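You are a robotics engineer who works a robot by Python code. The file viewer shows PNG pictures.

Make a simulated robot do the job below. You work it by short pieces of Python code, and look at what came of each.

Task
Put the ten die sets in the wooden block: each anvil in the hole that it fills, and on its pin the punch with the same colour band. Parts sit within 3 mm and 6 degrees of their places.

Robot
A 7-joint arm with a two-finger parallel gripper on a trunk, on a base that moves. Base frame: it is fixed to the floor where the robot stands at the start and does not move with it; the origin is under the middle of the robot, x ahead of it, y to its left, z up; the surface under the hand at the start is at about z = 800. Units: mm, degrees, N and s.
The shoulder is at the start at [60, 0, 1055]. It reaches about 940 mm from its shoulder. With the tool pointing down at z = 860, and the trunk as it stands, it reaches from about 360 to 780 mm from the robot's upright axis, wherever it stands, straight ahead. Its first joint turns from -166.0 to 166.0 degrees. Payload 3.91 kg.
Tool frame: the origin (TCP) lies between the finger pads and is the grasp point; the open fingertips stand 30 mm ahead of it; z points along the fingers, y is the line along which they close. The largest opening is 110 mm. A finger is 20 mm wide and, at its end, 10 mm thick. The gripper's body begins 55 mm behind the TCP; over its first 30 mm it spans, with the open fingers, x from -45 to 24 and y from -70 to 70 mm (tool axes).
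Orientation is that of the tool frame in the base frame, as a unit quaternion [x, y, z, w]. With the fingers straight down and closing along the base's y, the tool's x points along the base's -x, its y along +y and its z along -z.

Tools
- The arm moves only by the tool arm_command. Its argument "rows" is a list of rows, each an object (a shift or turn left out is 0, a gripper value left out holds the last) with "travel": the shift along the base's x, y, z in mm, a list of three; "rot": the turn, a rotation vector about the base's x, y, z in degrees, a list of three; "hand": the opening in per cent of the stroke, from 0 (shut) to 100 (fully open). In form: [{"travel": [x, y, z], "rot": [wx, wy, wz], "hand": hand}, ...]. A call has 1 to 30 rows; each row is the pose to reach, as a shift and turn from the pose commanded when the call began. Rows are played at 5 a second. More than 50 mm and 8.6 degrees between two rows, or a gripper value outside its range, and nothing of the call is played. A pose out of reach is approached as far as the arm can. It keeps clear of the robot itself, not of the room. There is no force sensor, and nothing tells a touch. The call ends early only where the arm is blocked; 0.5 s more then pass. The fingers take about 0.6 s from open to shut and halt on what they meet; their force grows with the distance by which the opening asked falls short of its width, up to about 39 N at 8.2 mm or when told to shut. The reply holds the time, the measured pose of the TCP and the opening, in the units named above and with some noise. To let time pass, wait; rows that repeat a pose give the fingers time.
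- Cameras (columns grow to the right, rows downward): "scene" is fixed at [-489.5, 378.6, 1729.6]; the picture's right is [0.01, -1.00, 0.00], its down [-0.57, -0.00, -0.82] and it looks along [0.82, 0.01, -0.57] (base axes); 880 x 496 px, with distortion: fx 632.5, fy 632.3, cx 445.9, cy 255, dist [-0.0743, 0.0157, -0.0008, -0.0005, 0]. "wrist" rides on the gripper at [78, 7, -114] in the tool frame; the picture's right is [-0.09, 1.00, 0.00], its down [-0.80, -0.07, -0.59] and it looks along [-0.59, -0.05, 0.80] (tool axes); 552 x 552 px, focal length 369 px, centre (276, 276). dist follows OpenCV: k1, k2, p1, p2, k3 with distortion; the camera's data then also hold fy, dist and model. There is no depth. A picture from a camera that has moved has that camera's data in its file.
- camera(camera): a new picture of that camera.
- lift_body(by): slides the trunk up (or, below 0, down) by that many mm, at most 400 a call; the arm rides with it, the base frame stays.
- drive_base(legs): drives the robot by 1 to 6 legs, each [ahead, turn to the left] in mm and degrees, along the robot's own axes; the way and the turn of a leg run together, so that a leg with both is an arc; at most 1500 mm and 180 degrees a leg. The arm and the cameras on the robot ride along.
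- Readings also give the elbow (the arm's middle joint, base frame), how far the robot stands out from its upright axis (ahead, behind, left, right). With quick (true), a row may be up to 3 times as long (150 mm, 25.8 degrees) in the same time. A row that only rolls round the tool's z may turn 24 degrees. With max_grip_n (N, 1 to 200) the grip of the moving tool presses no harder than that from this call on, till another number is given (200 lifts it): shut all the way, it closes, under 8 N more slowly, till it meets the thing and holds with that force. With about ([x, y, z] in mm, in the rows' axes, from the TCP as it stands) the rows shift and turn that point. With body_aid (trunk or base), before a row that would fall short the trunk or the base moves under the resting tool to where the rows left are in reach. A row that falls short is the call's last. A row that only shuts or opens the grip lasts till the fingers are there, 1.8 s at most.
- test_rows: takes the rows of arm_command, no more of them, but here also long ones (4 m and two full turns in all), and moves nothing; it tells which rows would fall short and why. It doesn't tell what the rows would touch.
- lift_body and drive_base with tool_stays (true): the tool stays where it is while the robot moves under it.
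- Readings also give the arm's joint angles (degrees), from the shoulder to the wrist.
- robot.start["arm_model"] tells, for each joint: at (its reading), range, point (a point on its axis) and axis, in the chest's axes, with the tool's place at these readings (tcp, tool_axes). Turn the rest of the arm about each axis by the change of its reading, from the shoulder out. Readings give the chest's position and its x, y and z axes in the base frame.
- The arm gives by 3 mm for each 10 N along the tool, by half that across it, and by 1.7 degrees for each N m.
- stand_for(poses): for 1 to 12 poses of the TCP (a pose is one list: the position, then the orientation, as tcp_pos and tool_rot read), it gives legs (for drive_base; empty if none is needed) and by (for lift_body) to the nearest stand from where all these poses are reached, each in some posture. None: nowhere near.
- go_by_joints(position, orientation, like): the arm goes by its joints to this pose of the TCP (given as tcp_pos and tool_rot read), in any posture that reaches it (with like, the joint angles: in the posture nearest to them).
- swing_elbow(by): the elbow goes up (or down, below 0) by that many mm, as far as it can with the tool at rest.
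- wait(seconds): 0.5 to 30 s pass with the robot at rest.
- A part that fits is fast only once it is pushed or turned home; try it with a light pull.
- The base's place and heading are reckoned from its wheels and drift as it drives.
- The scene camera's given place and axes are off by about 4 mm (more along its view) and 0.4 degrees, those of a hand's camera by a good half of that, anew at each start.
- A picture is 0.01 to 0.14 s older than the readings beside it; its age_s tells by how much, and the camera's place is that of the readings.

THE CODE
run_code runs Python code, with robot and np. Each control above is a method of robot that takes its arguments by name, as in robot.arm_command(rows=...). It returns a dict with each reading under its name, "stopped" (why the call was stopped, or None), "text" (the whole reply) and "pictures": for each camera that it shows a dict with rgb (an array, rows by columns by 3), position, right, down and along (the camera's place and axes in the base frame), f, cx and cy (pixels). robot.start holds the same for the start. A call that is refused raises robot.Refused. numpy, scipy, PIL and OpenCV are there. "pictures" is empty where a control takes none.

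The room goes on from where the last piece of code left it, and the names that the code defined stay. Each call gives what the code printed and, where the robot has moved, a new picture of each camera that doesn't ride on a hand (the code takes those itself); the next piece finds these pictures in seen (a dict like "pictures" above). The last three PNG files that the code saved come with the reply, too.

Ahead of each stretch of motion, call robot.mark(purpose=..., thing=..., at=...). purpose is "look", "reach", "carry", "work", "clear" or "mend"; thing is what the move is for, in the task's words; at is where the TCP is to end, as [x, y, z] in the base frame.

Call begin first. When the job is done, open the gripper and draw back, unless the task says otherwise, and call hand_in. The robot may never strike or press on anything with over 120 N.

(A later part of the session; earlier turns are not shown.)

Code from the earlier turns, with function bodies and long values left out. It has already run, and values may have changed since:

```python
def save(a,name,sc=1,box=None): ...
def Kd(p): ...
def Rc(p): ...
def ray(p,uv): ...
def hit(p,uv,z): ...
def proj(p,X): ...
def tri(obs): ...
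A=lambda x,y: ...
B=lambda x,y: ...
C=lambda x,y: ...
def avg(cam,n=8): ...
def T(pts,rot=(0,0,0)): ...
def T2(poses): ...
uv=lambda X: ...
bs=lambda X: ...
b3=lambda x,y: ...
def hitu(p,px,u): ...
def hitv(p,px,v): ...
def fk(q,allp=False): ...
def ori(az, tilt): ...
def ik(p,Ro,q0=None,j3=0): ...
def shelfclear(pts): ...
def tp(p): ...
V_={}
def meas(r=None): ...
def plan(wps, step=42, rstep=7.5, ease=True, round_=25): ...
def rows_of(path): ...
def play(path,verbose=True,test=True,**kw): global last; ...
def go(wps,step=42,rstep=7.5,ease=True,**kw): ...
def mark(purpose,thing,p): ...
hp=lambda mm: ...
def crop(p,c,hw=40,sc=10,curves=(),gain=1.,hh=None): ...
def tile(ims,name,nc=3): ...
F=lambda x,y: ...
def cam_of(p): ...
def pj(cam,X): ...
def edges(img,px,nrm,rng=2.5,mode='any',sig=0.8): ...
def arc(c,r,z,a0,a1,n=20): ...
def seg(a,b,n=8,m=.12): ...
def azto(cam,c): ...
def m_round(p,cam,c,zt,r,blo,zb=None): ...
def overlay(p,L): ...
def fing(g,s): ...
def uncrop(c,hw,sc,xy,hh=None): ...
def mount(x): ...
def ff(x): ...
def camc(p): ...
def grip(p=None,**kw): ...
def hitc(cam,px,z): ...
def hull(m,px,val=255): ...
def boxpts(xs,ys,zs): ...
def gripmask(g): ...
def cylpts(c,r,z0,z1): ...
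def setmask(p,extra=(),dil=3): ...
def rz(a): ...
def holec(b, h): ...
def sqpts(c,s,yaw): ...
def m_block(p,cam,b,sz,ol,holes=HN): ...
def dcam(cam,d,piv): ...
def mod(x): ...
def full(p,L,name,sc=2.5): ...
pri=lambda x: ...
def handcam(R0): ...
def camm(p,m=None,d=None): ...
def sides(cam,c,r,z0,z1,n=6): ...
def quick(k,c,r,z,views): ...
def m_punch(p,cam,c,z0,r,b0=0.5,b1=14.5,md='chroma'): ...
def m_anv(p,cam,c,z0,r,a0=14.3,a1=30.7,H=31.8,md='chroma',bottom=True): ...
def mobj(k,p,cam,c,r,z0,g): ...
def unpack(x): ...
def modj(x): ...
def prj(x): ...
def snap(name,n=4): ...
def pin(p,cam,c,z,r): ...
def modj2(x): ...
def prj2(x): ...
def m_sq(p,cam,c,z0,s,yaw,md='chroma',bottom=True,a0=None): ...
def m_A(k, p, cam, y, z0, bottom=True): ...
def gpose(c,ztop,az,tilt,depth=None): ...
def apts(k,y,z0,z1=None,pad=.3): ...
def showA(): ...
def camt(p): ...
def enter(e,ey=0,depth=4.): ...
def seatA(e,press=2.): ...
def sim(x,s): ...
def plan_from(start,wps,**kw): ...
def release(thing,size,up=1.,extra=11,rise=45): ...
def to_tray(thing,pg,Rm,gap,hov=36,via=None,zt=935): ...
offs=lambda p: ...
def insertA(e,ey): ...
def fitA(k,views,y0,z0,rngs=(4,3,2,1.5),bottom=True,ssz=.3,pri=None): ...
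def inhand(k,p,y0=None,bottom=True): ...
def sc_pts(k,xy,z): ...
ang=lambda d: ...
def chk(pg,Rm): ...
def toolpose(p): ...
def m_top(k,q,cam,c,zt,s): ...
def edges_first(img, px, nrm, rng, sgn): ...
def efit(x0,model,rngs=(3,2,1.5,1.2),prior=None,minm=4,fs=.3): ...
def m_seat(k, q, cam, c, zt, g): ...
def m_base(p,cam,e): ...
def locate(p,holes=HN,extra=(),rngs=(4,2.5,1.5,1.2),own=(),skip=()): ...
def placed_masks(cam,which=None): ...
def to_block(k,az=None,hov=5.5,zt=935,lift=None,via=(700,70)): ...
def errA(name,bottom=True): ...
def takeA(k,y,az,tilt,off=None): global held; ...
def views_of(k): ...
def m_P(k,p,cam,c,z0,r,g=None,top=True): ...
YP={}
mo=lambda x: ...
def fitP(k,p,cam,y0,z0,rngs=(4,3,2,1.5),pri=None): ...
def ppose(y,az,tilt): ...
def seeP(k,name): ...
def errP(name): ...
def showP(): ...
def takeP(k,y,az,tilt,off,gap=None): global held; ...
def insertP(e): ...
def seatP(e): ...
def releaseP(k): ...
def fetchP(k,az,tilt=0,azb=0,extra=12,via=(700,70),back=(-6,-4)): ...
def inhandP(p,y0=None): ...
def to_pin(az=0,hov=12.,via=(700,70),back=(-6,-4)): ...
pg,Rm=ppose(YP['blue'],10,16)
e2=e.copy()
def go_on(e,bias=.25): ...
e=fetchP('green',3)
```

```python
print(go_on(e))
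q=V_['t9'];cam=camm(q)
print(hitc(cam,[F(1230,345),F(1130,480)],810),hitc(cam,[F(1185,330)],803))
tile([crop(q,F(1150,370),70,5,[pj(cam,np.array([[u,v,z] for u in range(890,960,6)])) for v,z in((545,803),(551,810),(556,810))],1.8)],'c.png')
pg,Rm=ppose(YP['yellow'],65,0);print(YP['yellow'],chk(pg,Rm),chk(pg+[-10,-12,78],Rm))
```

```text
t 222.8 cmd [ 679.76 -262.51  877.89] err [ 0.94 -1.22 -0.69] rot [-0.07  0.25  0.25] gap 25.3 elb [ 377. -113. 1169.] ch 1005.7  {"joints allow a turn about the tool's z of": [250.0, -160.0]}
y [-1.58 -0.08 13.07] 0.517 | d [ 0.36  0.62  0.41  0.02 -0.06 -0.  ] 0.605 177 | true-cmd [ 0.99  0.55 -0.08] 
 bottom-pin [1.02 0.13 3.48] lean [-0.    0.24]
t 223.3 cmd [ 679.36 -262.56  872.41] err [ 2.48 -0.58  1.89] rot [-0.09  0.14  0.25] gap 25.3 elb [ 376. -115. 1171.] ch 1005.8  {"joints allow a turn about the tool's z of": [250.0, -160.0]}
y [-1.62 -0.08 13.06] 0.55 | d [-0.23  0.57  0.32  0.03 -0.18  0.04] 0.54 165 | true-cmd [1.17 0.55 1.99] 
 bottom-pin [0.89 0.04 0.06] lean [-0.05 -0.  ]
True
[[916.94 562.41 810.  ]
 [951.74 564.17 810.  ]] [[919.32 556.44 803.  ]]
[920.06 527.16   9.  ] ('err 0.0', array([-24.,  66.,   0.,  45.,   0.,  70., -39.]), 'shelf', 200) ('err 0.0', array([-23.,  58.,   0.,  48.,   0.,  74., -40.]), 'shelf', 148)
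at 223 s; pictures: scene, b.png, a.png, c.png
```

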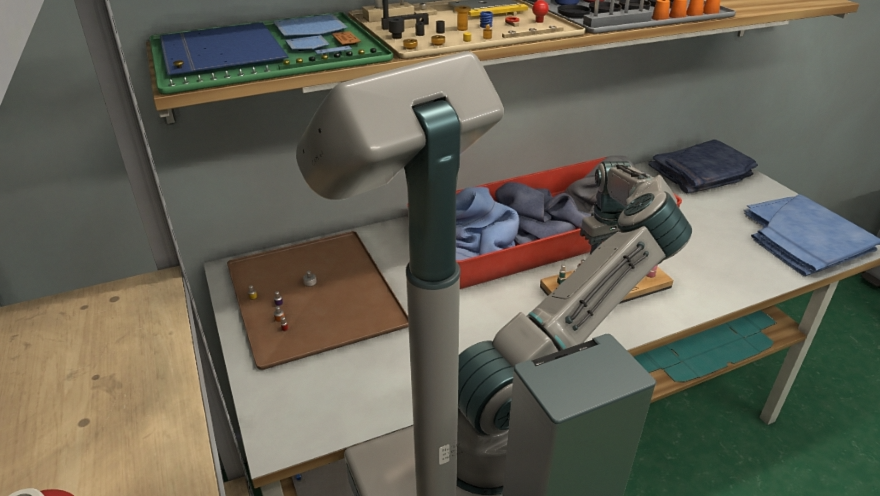

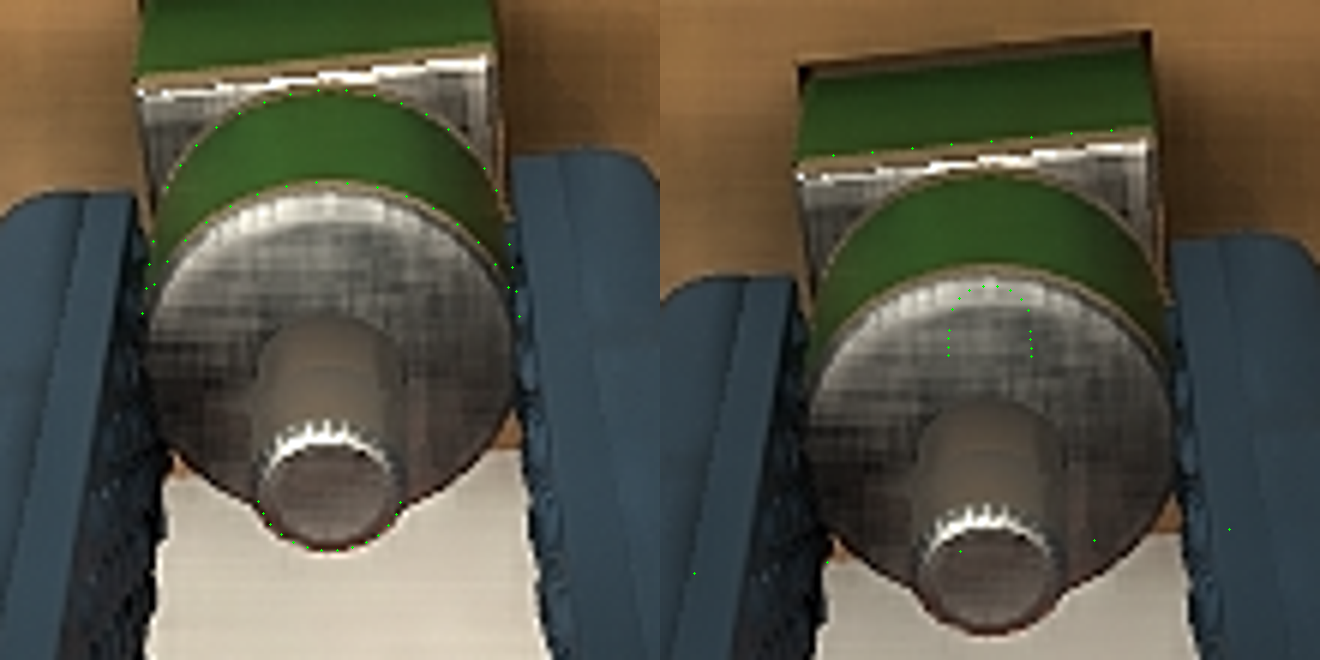

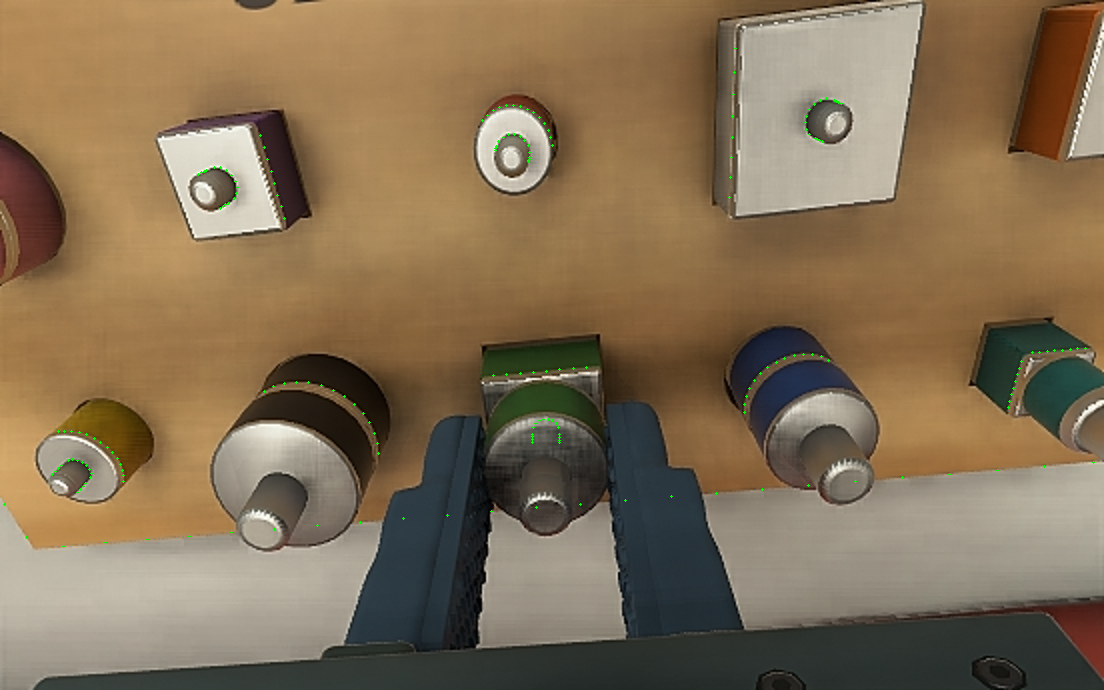

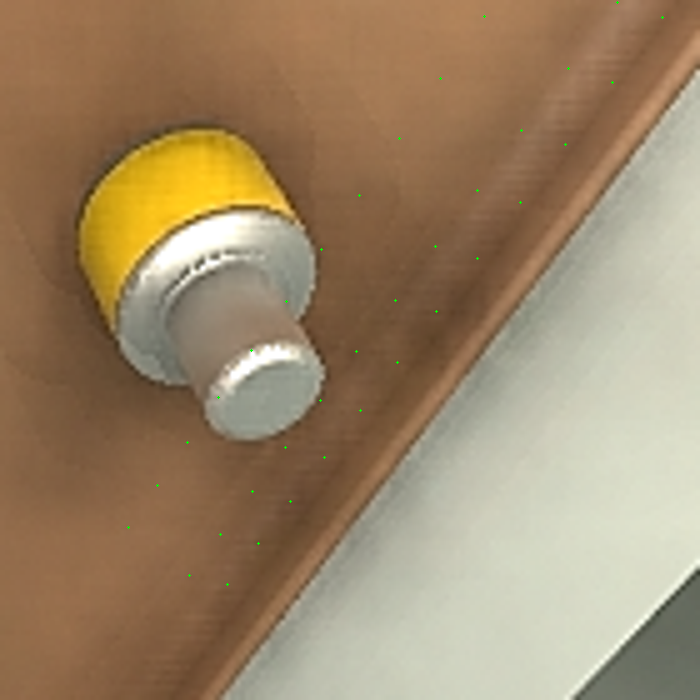

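```python
releaseP('green');e=fetchP('yellow',55,extra=10,back=(-10,-10))
```

```text
t 229.8 cmd [920.06 527.16 881.4 ] err [ 2.18 -0.31 -0.7 ] rot [0.   0.   0.04] gap 28.2 elb [ 650.  303. 1100.] ch 1005.5  {"joints allow a turn about the tool's z of": [190.0, -160.0]}
yellow punch [918.89 527.2    9.13] moved [-1.17  0.04] 0.649 54 [ 0.61 -0.14 -0.64]
t 231.4 cmd [918.58 527.27 836.72] err [ 1.25  0.3  -0.62] rot [0.   0.   0.04] gap 16.8 elb [ 652.  298. 1086.] ch 1005.5  {"joints allow a turn about the tool's z of": [190.0, -160.0]}
in hand [-0.4  -0.51  9.08] expected [-0.28 -0.4   9.13] -33.81808848905064 0.62 42
t 237.2 cmd [ 679.36 -370.32  886.09] err [ 1.84 -0.29 -1.09] rot [0.05 0.22 0.25] gap 16.8 elb [ 433. -123. 1100.] ch 1005.4  {"joints allow a turn about the tool's z of": [220.0, -130.0]}
y [-0.32 -0.43  9.07] 0.745 | d [ 0.21  0.21  0.31 -0.18 -0.11 -0.09] 0.534 113 | true-cmd [ 1.23 -0.02 -0.16] 
 bottom-pin [ 1.02 -0.47 11.84] lean [-0.03 -0.29]
at 237 s; pictures: scene, c.png, b.png, a.png
```

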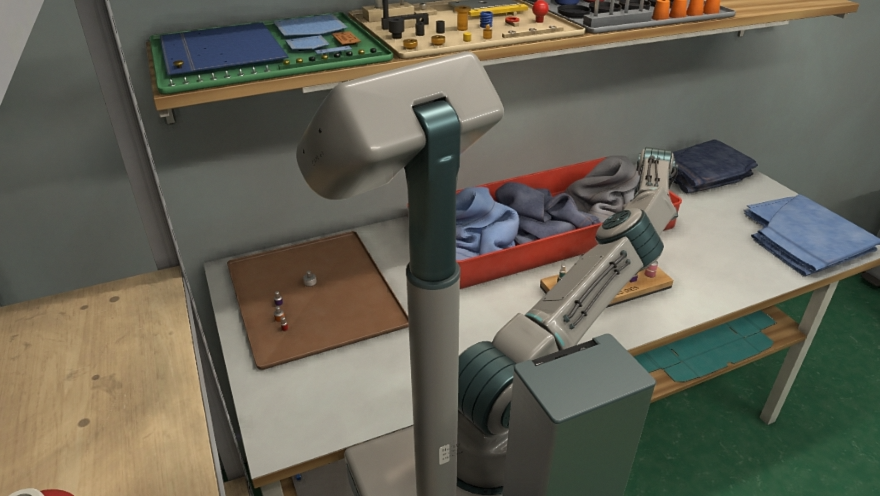

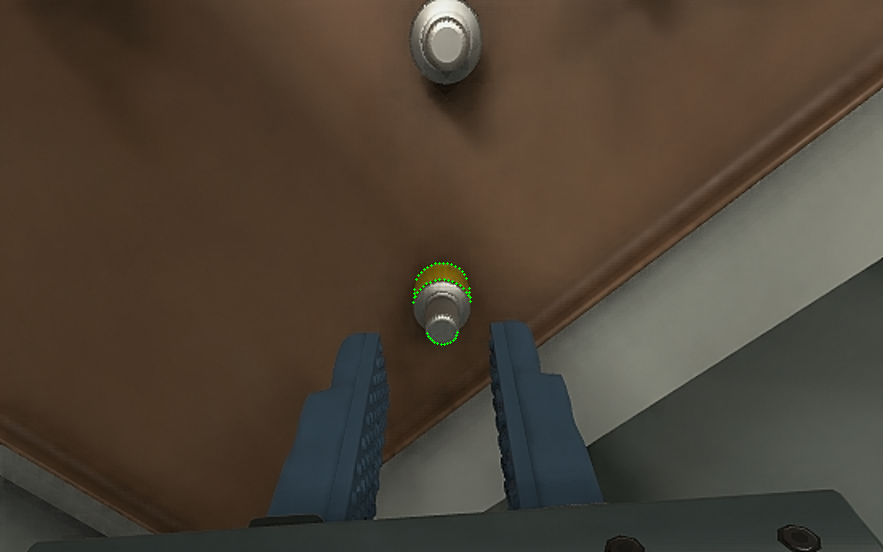

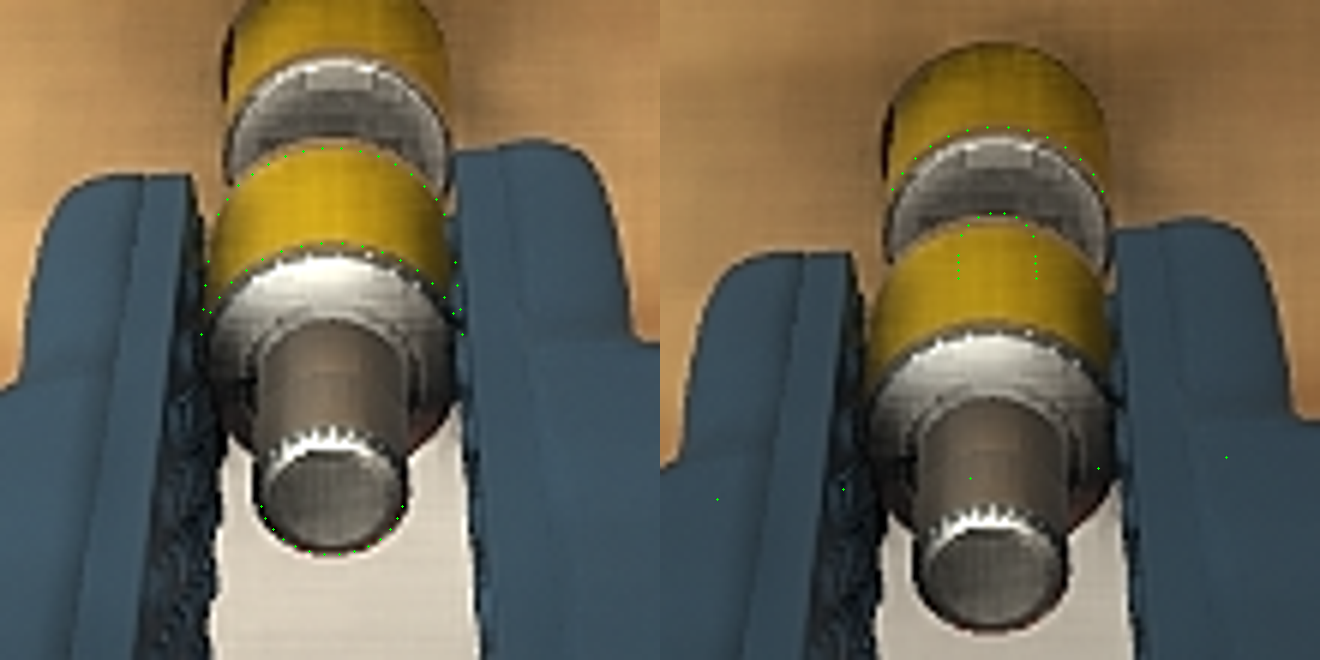

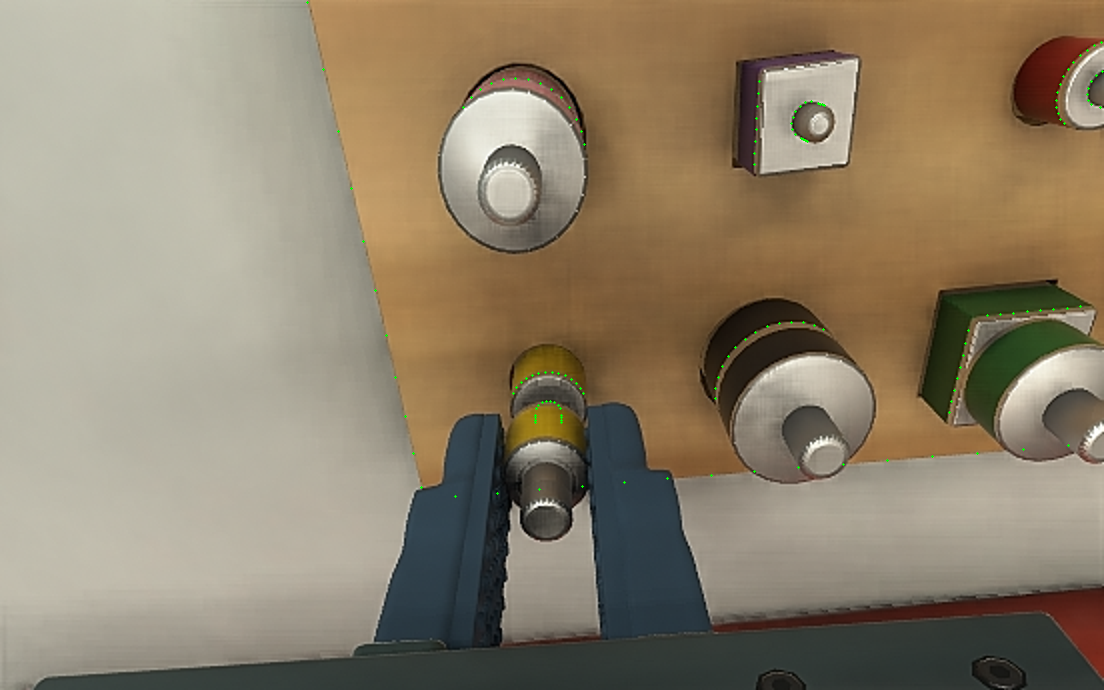

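```python
print(go_on(e,0.1))
```

```text
t 238.2 cmd [ 678.72 -369.95  878.42] err [ 0.13  1.23 -1.52] rot [0.05 0.22 0.25] gap 16.8 elb [ 432. -122. 1099.] ch 1005.4  {"joints allow a turn about the tool's z of": [220.0, -130.0]}
y [-0.29 -0.35  9.06] 0.836 | d [ 0.61  0.63 -0.29 -0.13 -0.1   0.04] 0.59 100 | true-cmd [ 0.9   0.54 -0.3 ] 
 bottom-pin [0.09 0.48 4.03] lean [-0.11 -0.23]
t 239.0 cmd [ 678.69 -370.14  872.39] err [ 1.19 -1.75  3.11] rot [-0.07  0.25  0.25] gap 16.8 elb [ 433. -124. 1096.] ch 1005.6  {"joints allow a turn about the tool's z of": [220.0, -130.0]}
y [-0.24 -0.3   9.05] 1.03 | d [ 0.33 -0.12  0.58 -0.02  0.05 -0.03] 0.573 79 | true-cmd [ 1.28 -0.51  2.1 ] 
 bottom-pin [ 0.42 -0.78  0.41] lean [-0.22 -0.16]
True
at 239 s; pictures: scene, b.png, a.png
```

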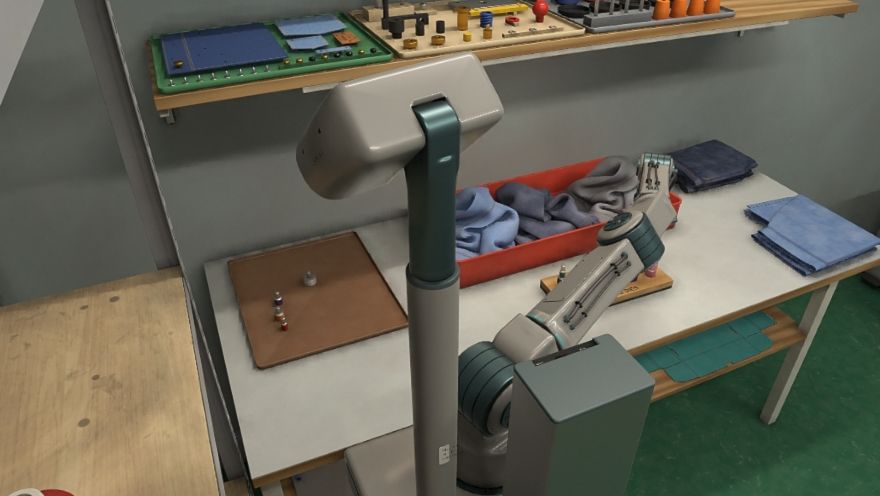

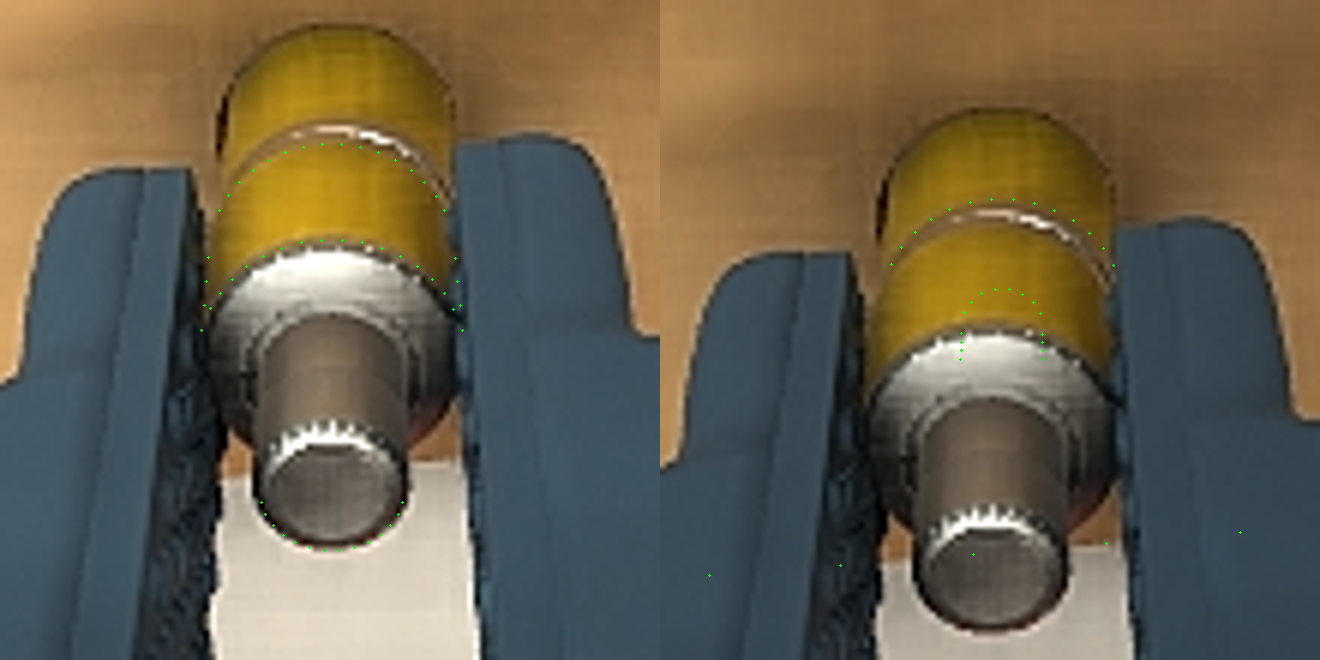

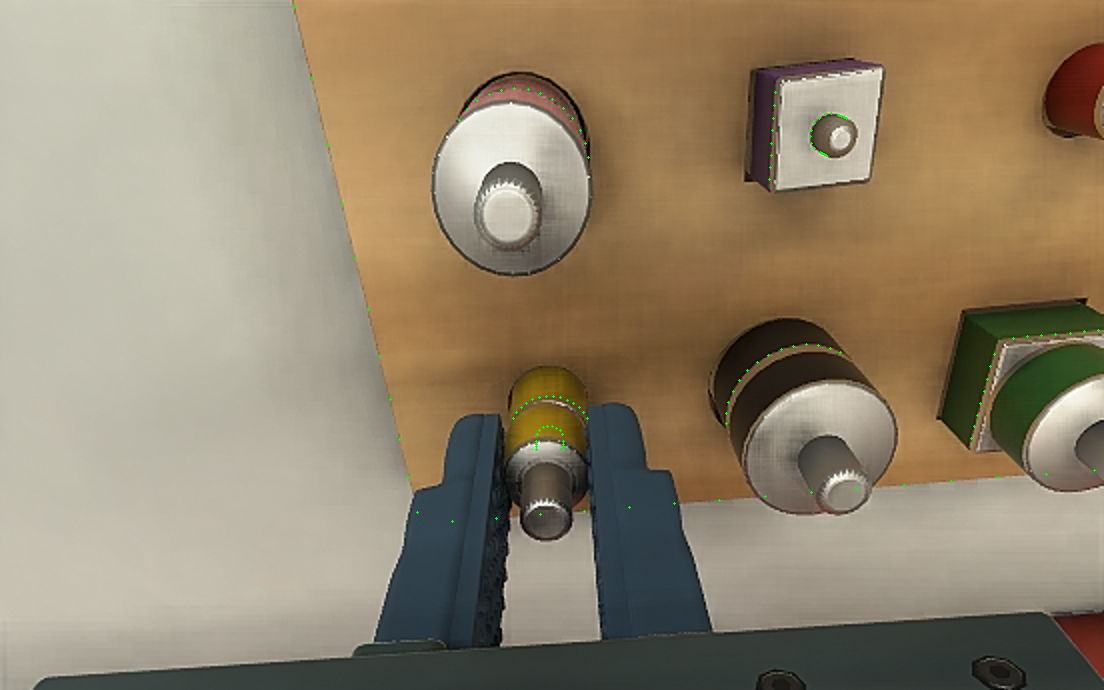

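```python
releaseP('yellow');e=fetchP('purple',5)
```

```text
t 245.5 cmd [874.43 473.22 881.4 ] err [1.78 1.24 0.2 ] rot [-0.23  0.04 -0.28] gap 30.1 elb [ 640.  232. 1165.] ch 1005.0  {"joints allow a turn about the tool's z of": [180.0, -220.0]}
purple punch [873.94 472.9    8.84] moved [-0.49 -0.33] 0.779 50 [ 0.47  0.44 -0.31]
t 247.1 cmd [873.71 472.68 836.55] err [ 1.3   0.02 -1.25] rot [-0.11  0.02 -0.28] gap 17.0 elb [ 645.  232. 1149.] ch 1005.0  {"joints allow a turn about the tool's z of": [180.0, -220.0]}
in hand [-0.21  0.03  9.05] expected [-0.34 -0.03  8.84] -33.70794838270865 0.693 46
t 252.5 cmd [ 623.57 -317.03  885.98] err [1.58 1.57 0.22] rot [0.   0.   0.14] gap 17.0 elb [ 340. -125. 1165.] ch 1006.1  {"joints allow a turn about the tool's z of": [260.0, -150.0]}
y [-0.24 -0.01  9.06] 0.537 | d [ 0.65  0.47 -0.21  0.06 -0.09  0.01] 0.509 190 | true-cmd [ 1.54  1.58 -0.52] 
 bottom-pin [ 1.22  1.2  11.48] lean [ 0.18 -0.2 ]
at 253 s; pictures: scene, c.png, b.png, a.png
```

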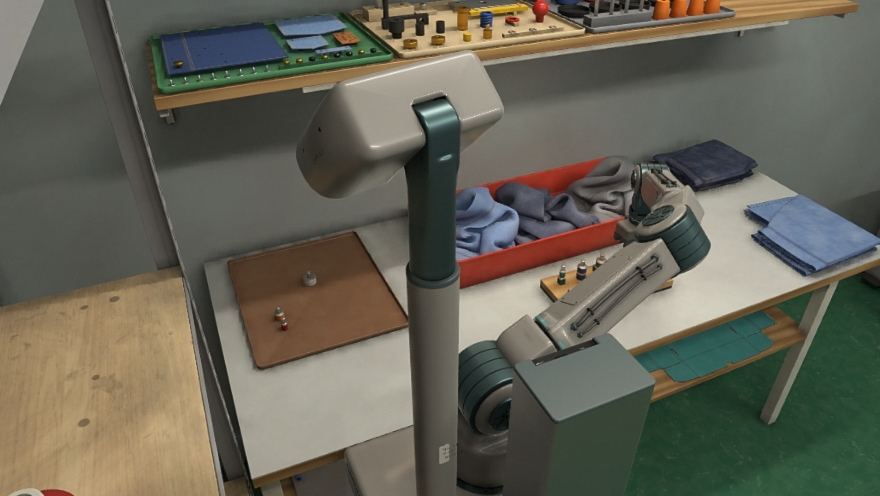

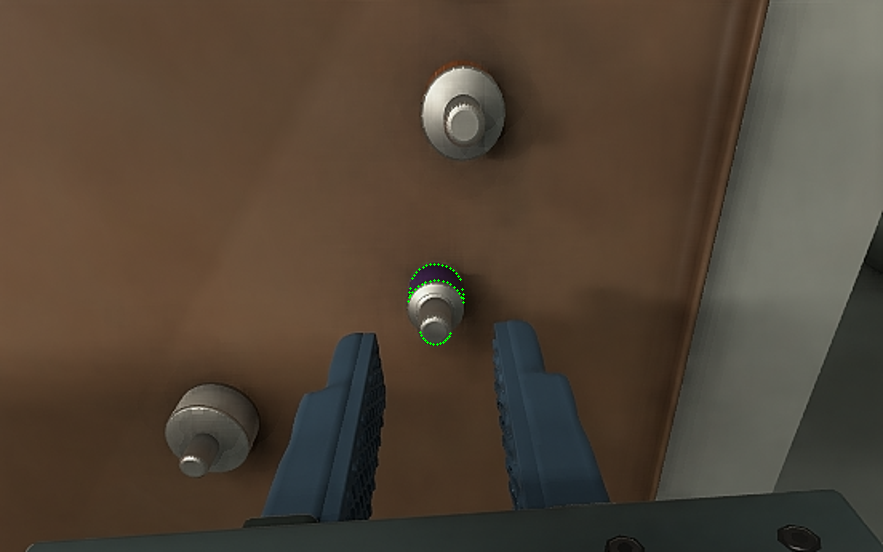

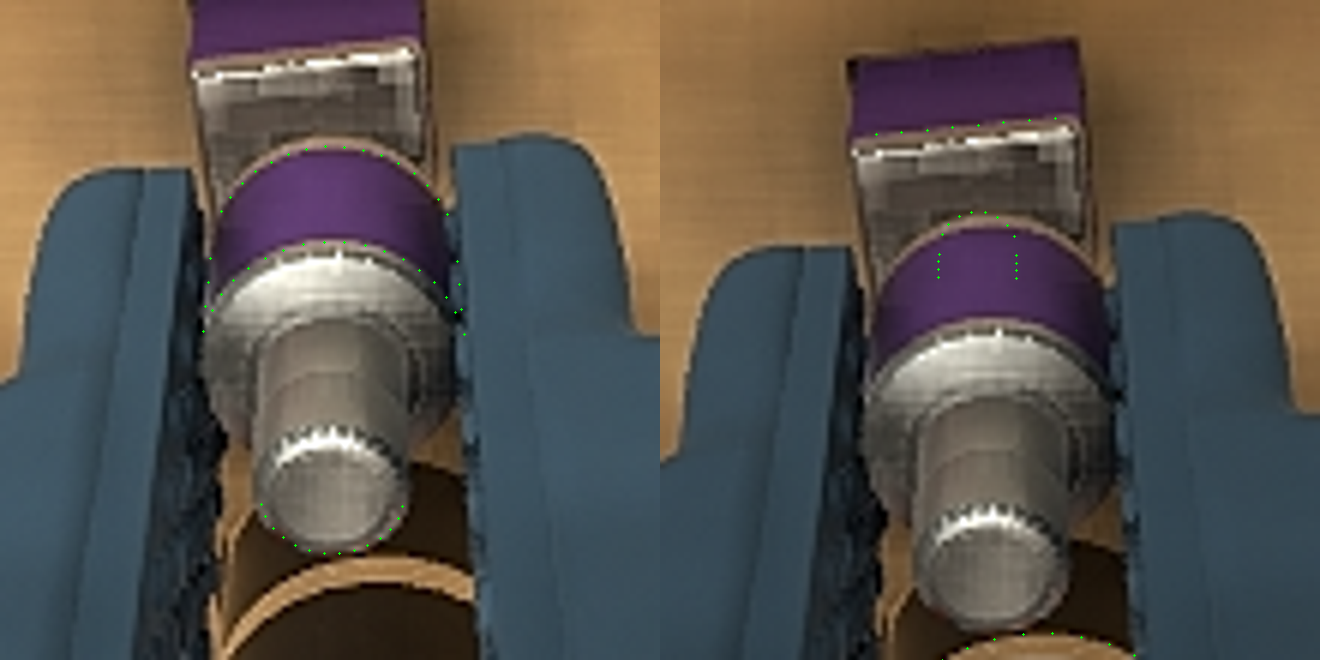

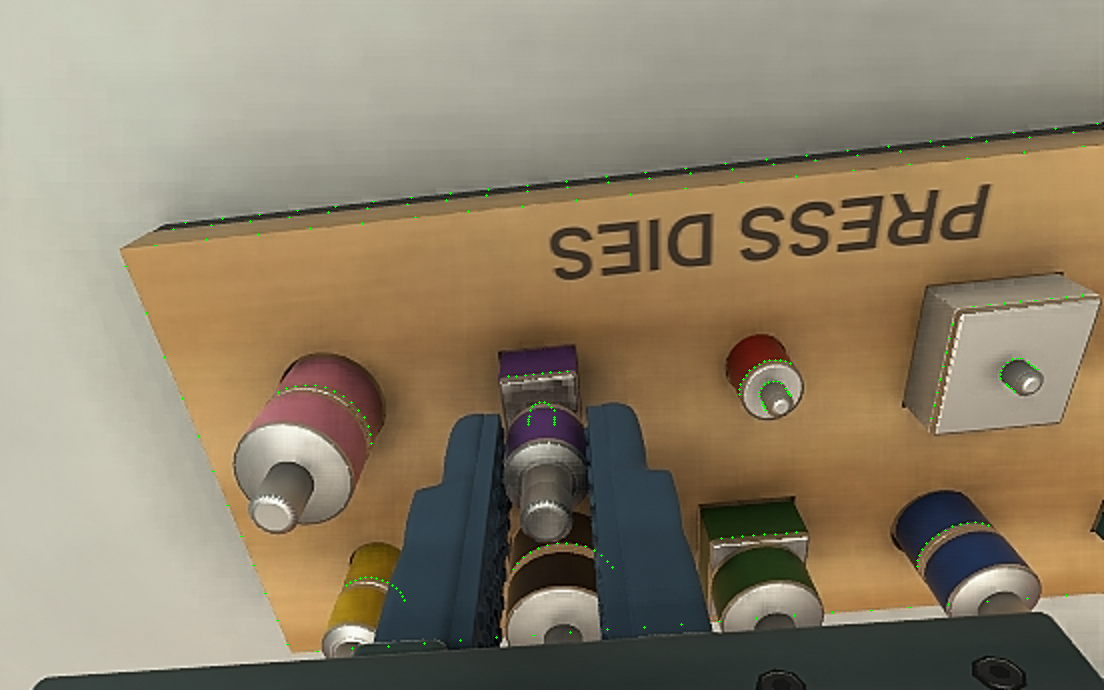

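```python
print(go_on(e,0.1))
```

```text
t 253.6 cmd [ 622.84 -317.76  878.49] err [ 0.93  0.39 -0.59] rot [-0.02 -0.11  0.14] gap 17.0 elb [ 336. -129. 1160.] ch 1006.1  {"joints allow a turn about the tool's z of": [260.0, -150.0]}
y [-0.19  0.04  9.05] 0.618 | d [ 0.07 -0.11  0.1   0.13 -0.06  0.  ] 0.485 186 | true-cmd [ 0.82  0.09 -0.02] 
 bottom-pin [-0.17 -0.96  4.49] lean [ 0.21 -0.2 ]
t 254.1 cmd [ 622.91 -317.38  872.  ] err [1.96 0.29 2.4 ] rot [-0.14 -0.09  0.14] gap 17.0 elb [ 338. -125. 1156.] ch 1006.2  {"joints allow a turn about the tool's z of": [260.0, -150.0]}
y [-0.26 -0.01  9.05] 0.762 | d [-0.12 -0.01  0.48  0.08 -0.03 -0.06] 0.504 180 | true-cmd [1.15 0.42 2.3 ] 
 bottom-pin [ 0.19 -0.36  0.32] lean [ 0.1  -0.25]
True
at 254 s; pictures: scene, b.png, a.png
```

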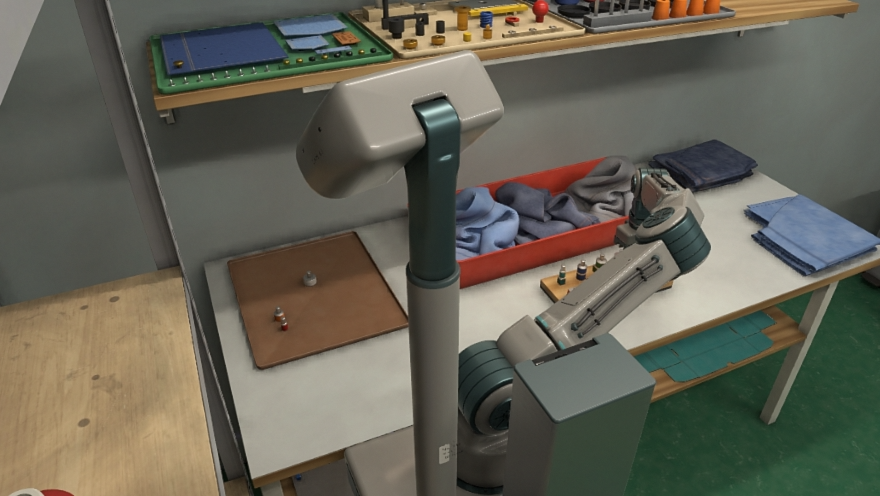

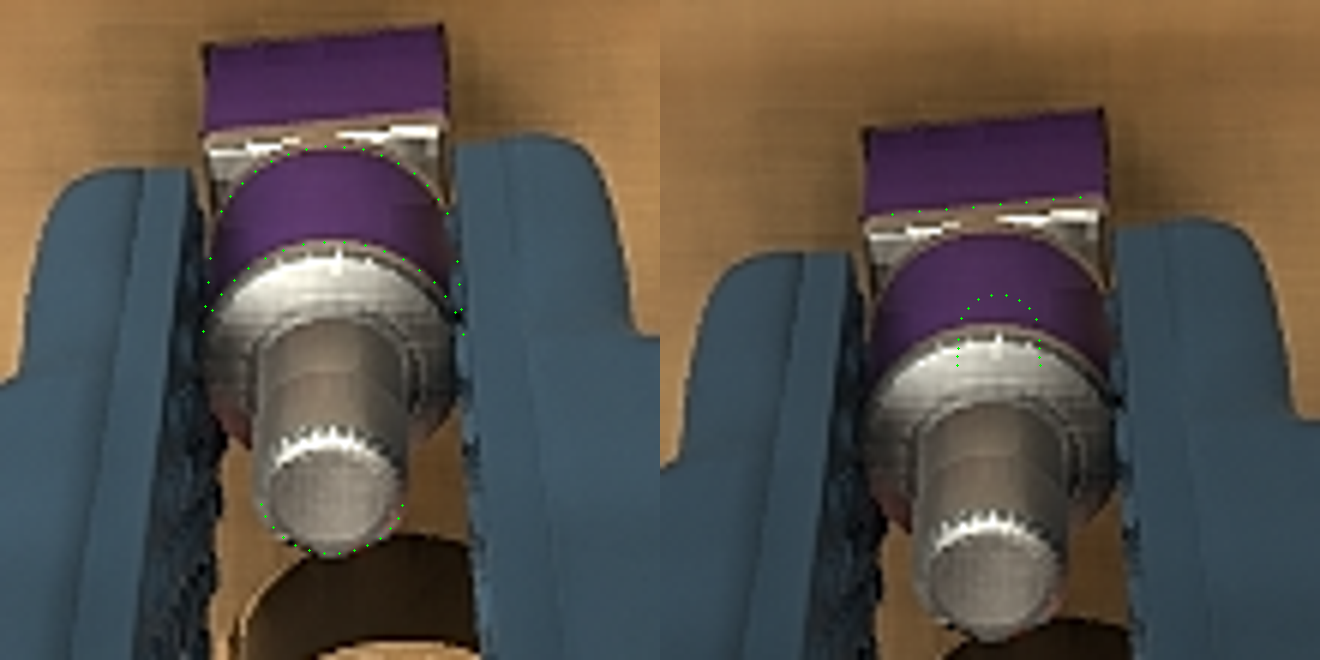

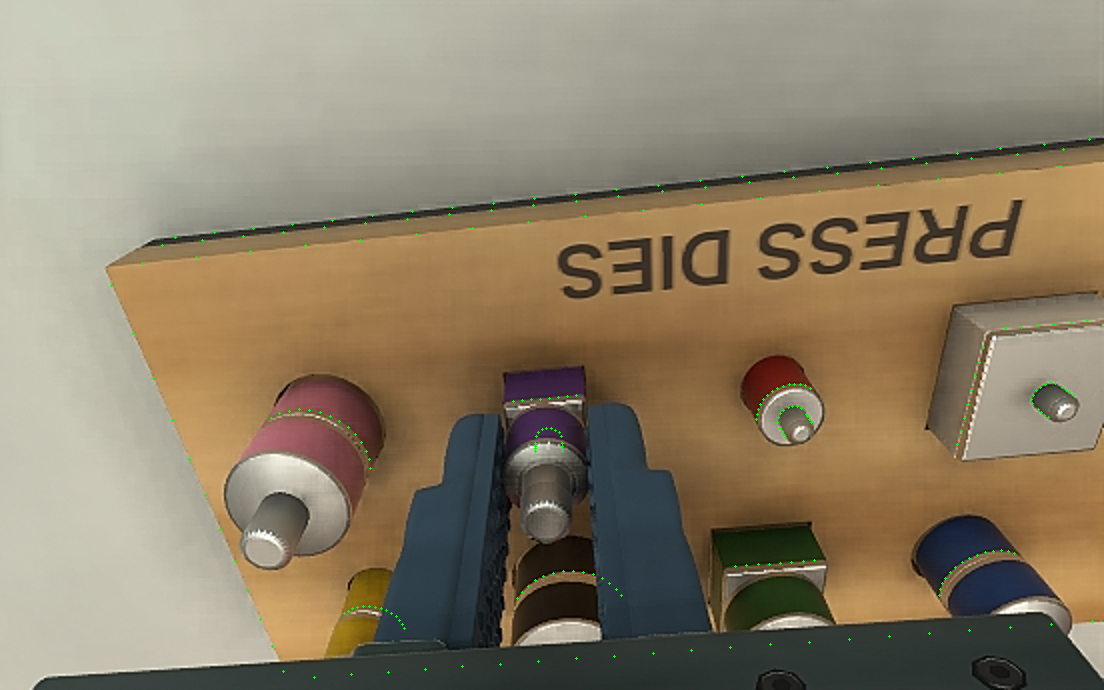

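```python
releaseP('purple');e=fetchP('white',8)
```

```text
t 260.5 cmd [925.39 389.9  881.4 ] err [-0.79  1.78 -1.  ] rot [-0.13 -0.1  -0.08] gap 41.9 elb [ 644.  190. 1151.] ch 1004.8  {"joints allow a turn about the tool's z of": [180.0, -210.0]}
white punch [925.22 389.18  14.91] moved [-0.17 -0.72] 0.556 54 [-0.54  0.94 -0.61]
t 262.2 cmd [925.49 388.71 836.7 ] err [ 1.83  0.7  -0.1 ] rot [-0.13 -0.1  -0.08] gap 28.6 elb [ 649.  194. 1130.] ch 1004.8  {"joints allow a turn about the tool's z of": [190.0, -210.0]}
in hand [-1.07 -0.2  15.07] expected [-0.86 -0.12 14.91] -33.73964400696866 0.524 42
t 266.7 cmd [ 623.05 -209.55  886.01] err [-0.81 -0.06  0.59] rot [ 0.25  0.07 -0.09] gap 28.6 elb [ 312.  -95. 1217.] ch 1004.1  {"joints allow a turn about the tool's z of": [270.0, -170.0]}
y [-1.37 -0.16 15.02] 0.723 | d [-0.45  0.83  0.57  0.07 -0.06  0.02] 0.476 202 | true-cmd [-1.19  0.53  1.09] 
 bottom-pin [-1.78  0.42 13.09] lean [0.44 0.15]
at 267 s; pictures: scene, c.png, b.png, a.png
```

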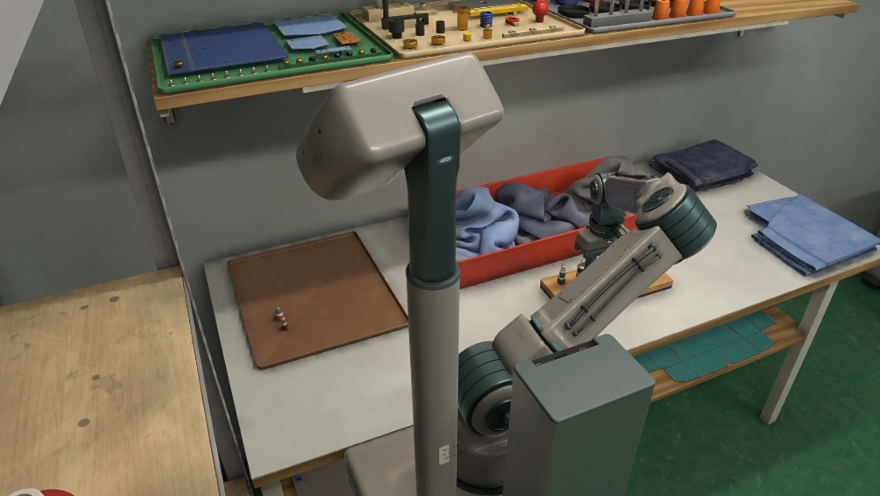

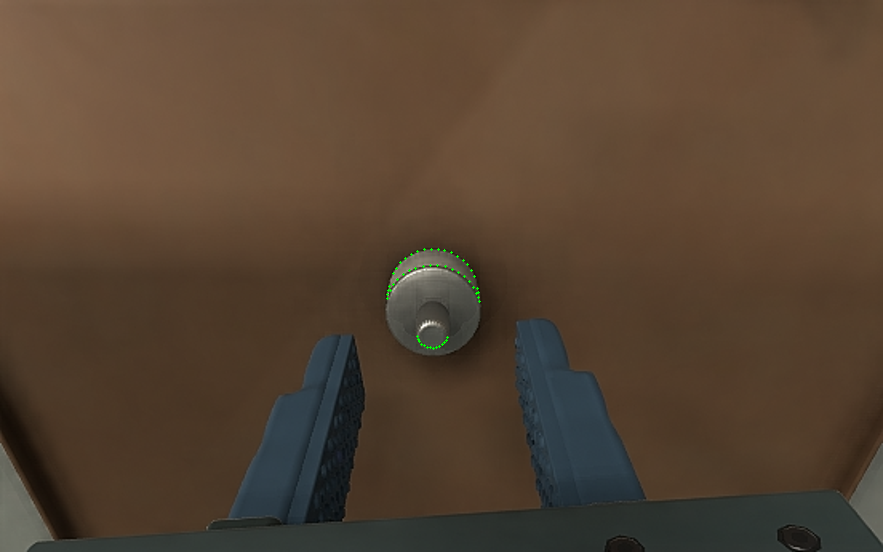

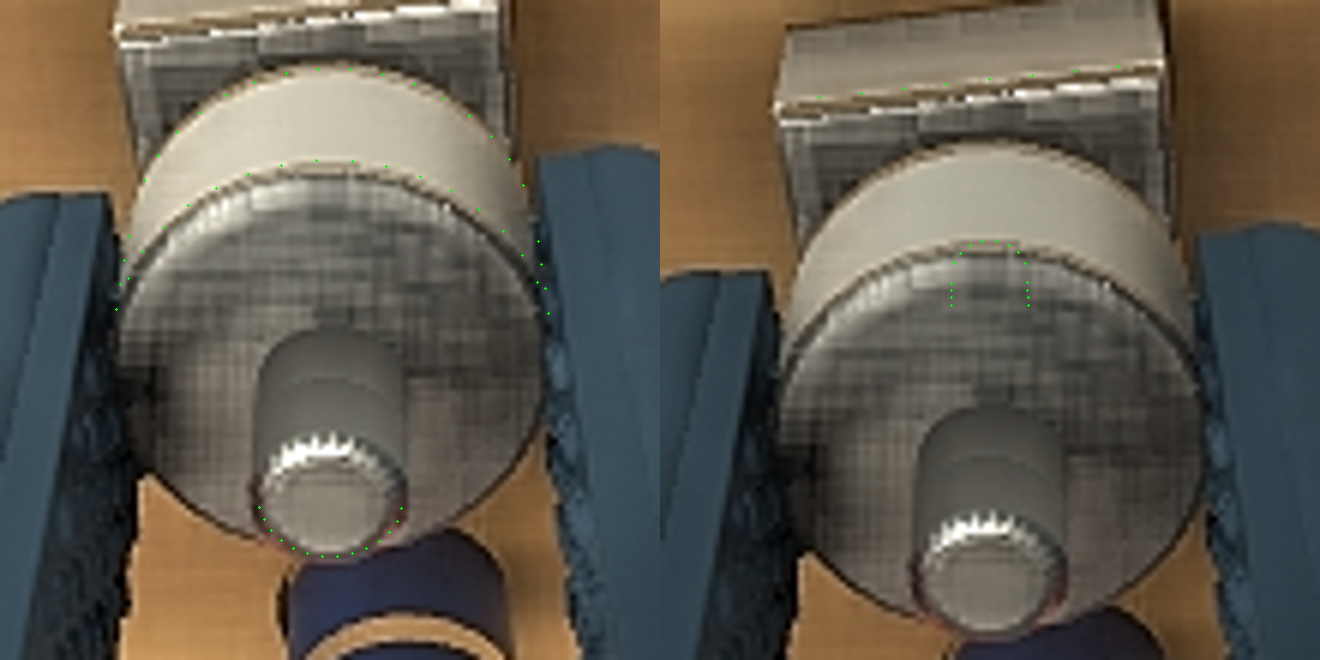

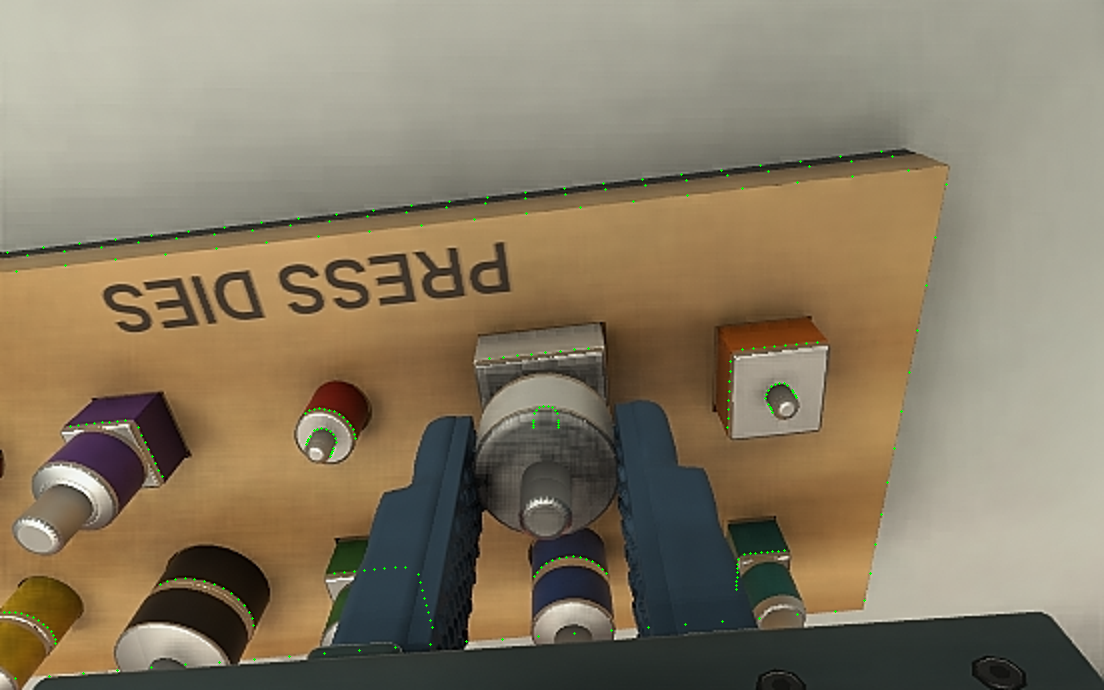

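```python
print(go_on(e,-.5))
```

```text
t 267.8 cmd [ 623.78 -209.88  877.71] err [0.39 0.41 0.99] rot [ 0.25  0.07 -0.2 ] gap 28.6 elb [ 318.  -99. 1211.] ch 1006.1  {"joints allow a turn about the tool's z of": [270.0, -170.0]}
y [-1.34 -0.18 15.02] 0.675 | d [-0.34  0.67 -0.18  0.14  0.02  0.02] 0.395 200 | true-cmd [-0.22  0.6   0.15] 
 bottom-pin [-0.05  0.13  3.86] lean [0.41 0.13]
t 268.4 cmd [ 623.8  -209.93  871.86] err [ 0.49 -0.25  2.04] rot [-0.02 -0.11 -0.34] gap 28.6 elb [ 316. -104. 1206.] ch 1006.3  {"joints allow a turn about the tool's z of": [270.0, -170.0]}
y [-1.23 -0.16 15.04] 0.669 | d [-0.48  0.34  0.71  0.09 -0.01  0.08] 0.41 189 | true-cmd [-0.    0.29  2.1 ] 
 bottom-pin [ 0.36 -0.31 -0.05] lean [0.31 0.01]
True
at 268 s; pictures: scene, b.png, a.png
```

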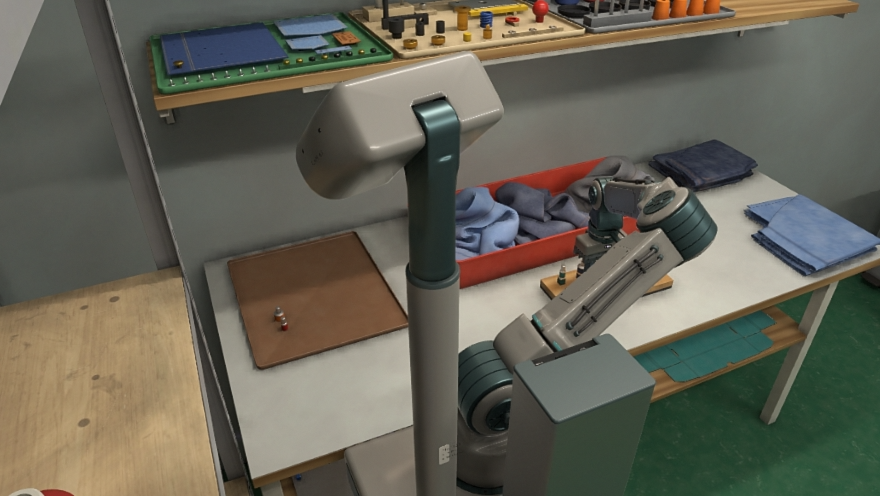

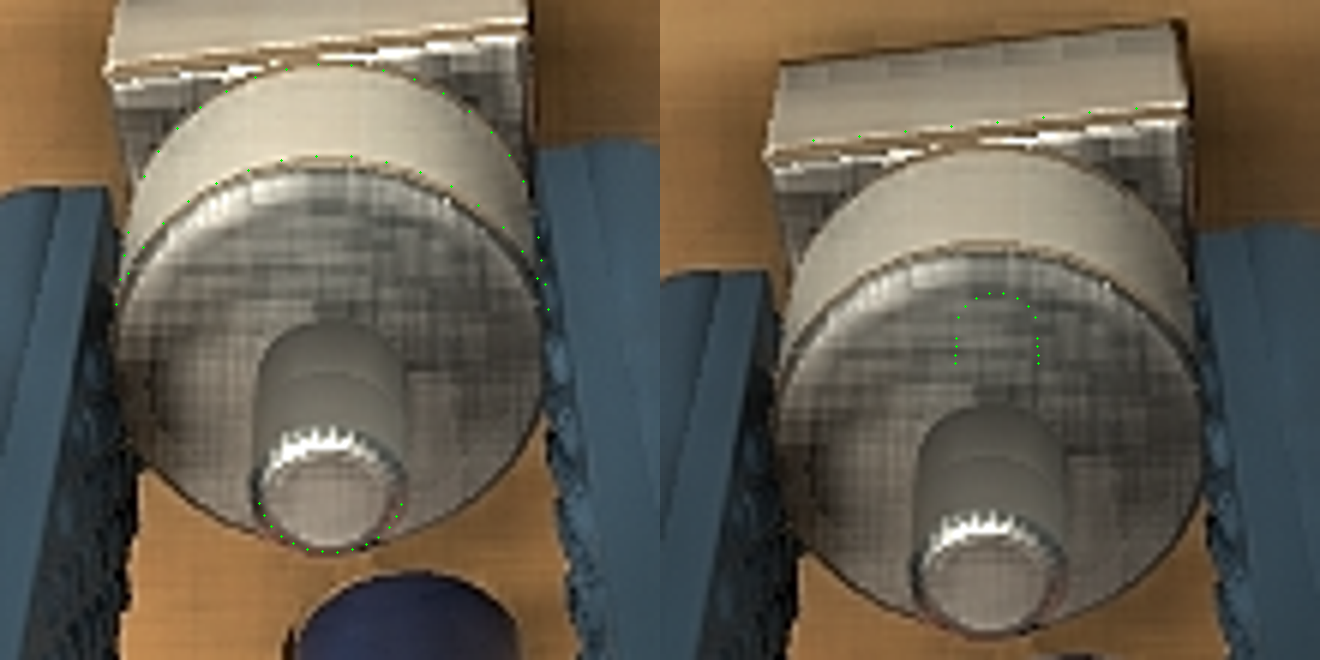

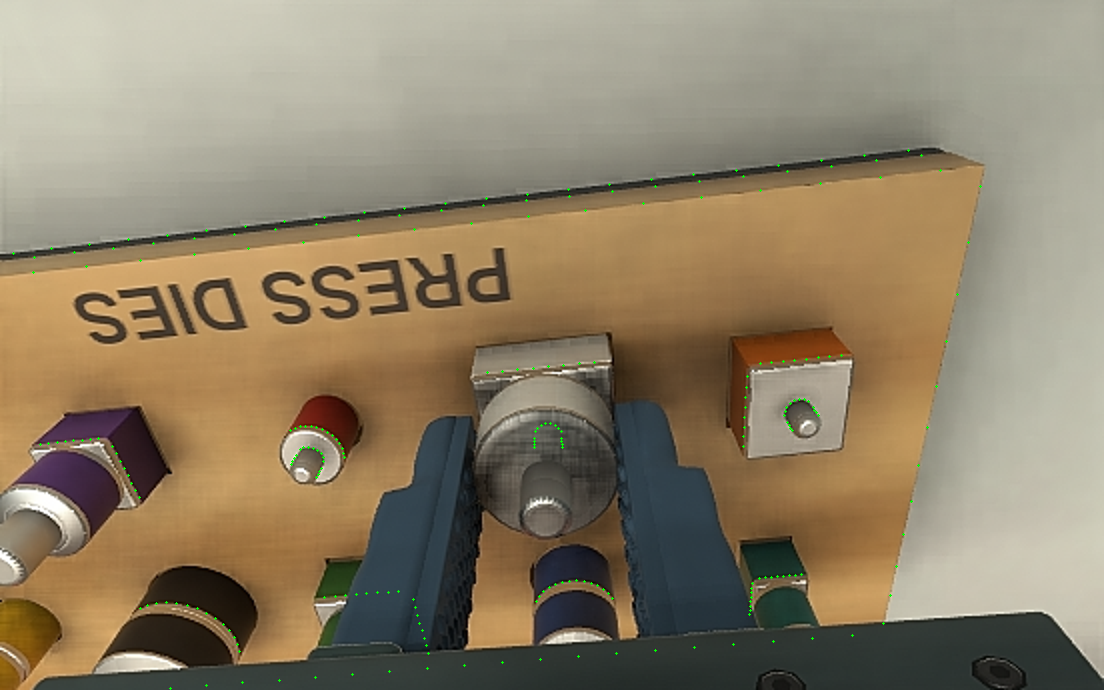

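```python
releaseP('white');e=fetchP('red',6)
```

```text
t 274.2 cmd [780.04 476.49 881.4 ] err [-0.32  1.03 -1.1 ] rot [-0.15 -0.21 -0.19] gap 25.7 elb [ 604.  205. 1224.] ch 1005.2  {"joints allow a turn about the tool's z of": [190.0, -240.0]}
red punch [779.78 476.85   6.95] moved [-0.26  0.36] 0.352 50 [-0.43  0.6  -0.11]
t 275.8 cmd [780.   476.55 836.45] err [ 1.49 -0.23 -1.15] rot [-0.15 -0.21 -0.08] gap 12.7 elb [ 617.  207. 1198.] ch 1004.8  {"joints allow a turn about the tool's z of": [190.0, -240.0]}
in hand [0.21 0.05 7.04] expected [-0.68 -0.07  6.95] -33.698531652213546 0.533 41
t 280.9 cmd [ 622.54 -263.6   885.97] err [ 1.23  0.1  -0.17] rot [-0.09  0.14  0.25] gap 12.7 elb [ 325. -112. 1192.] ch 1004.7  {"joints allow a turn about the tool's z of": [260.0, -160.0]}
y [0.28 0.02 7.05] 0.506 | d [ 0.27  0.7  -0.22  0.04 -0.07 -0.07] 0.543 227 | true-cmd [0.67 0.28 0.22] 
 bottom-pin [ 0.37 -0.22 12.22] lean [-0.1  0.2]
at 281 s; pictures: scene, c.png, b.png, a.png
```

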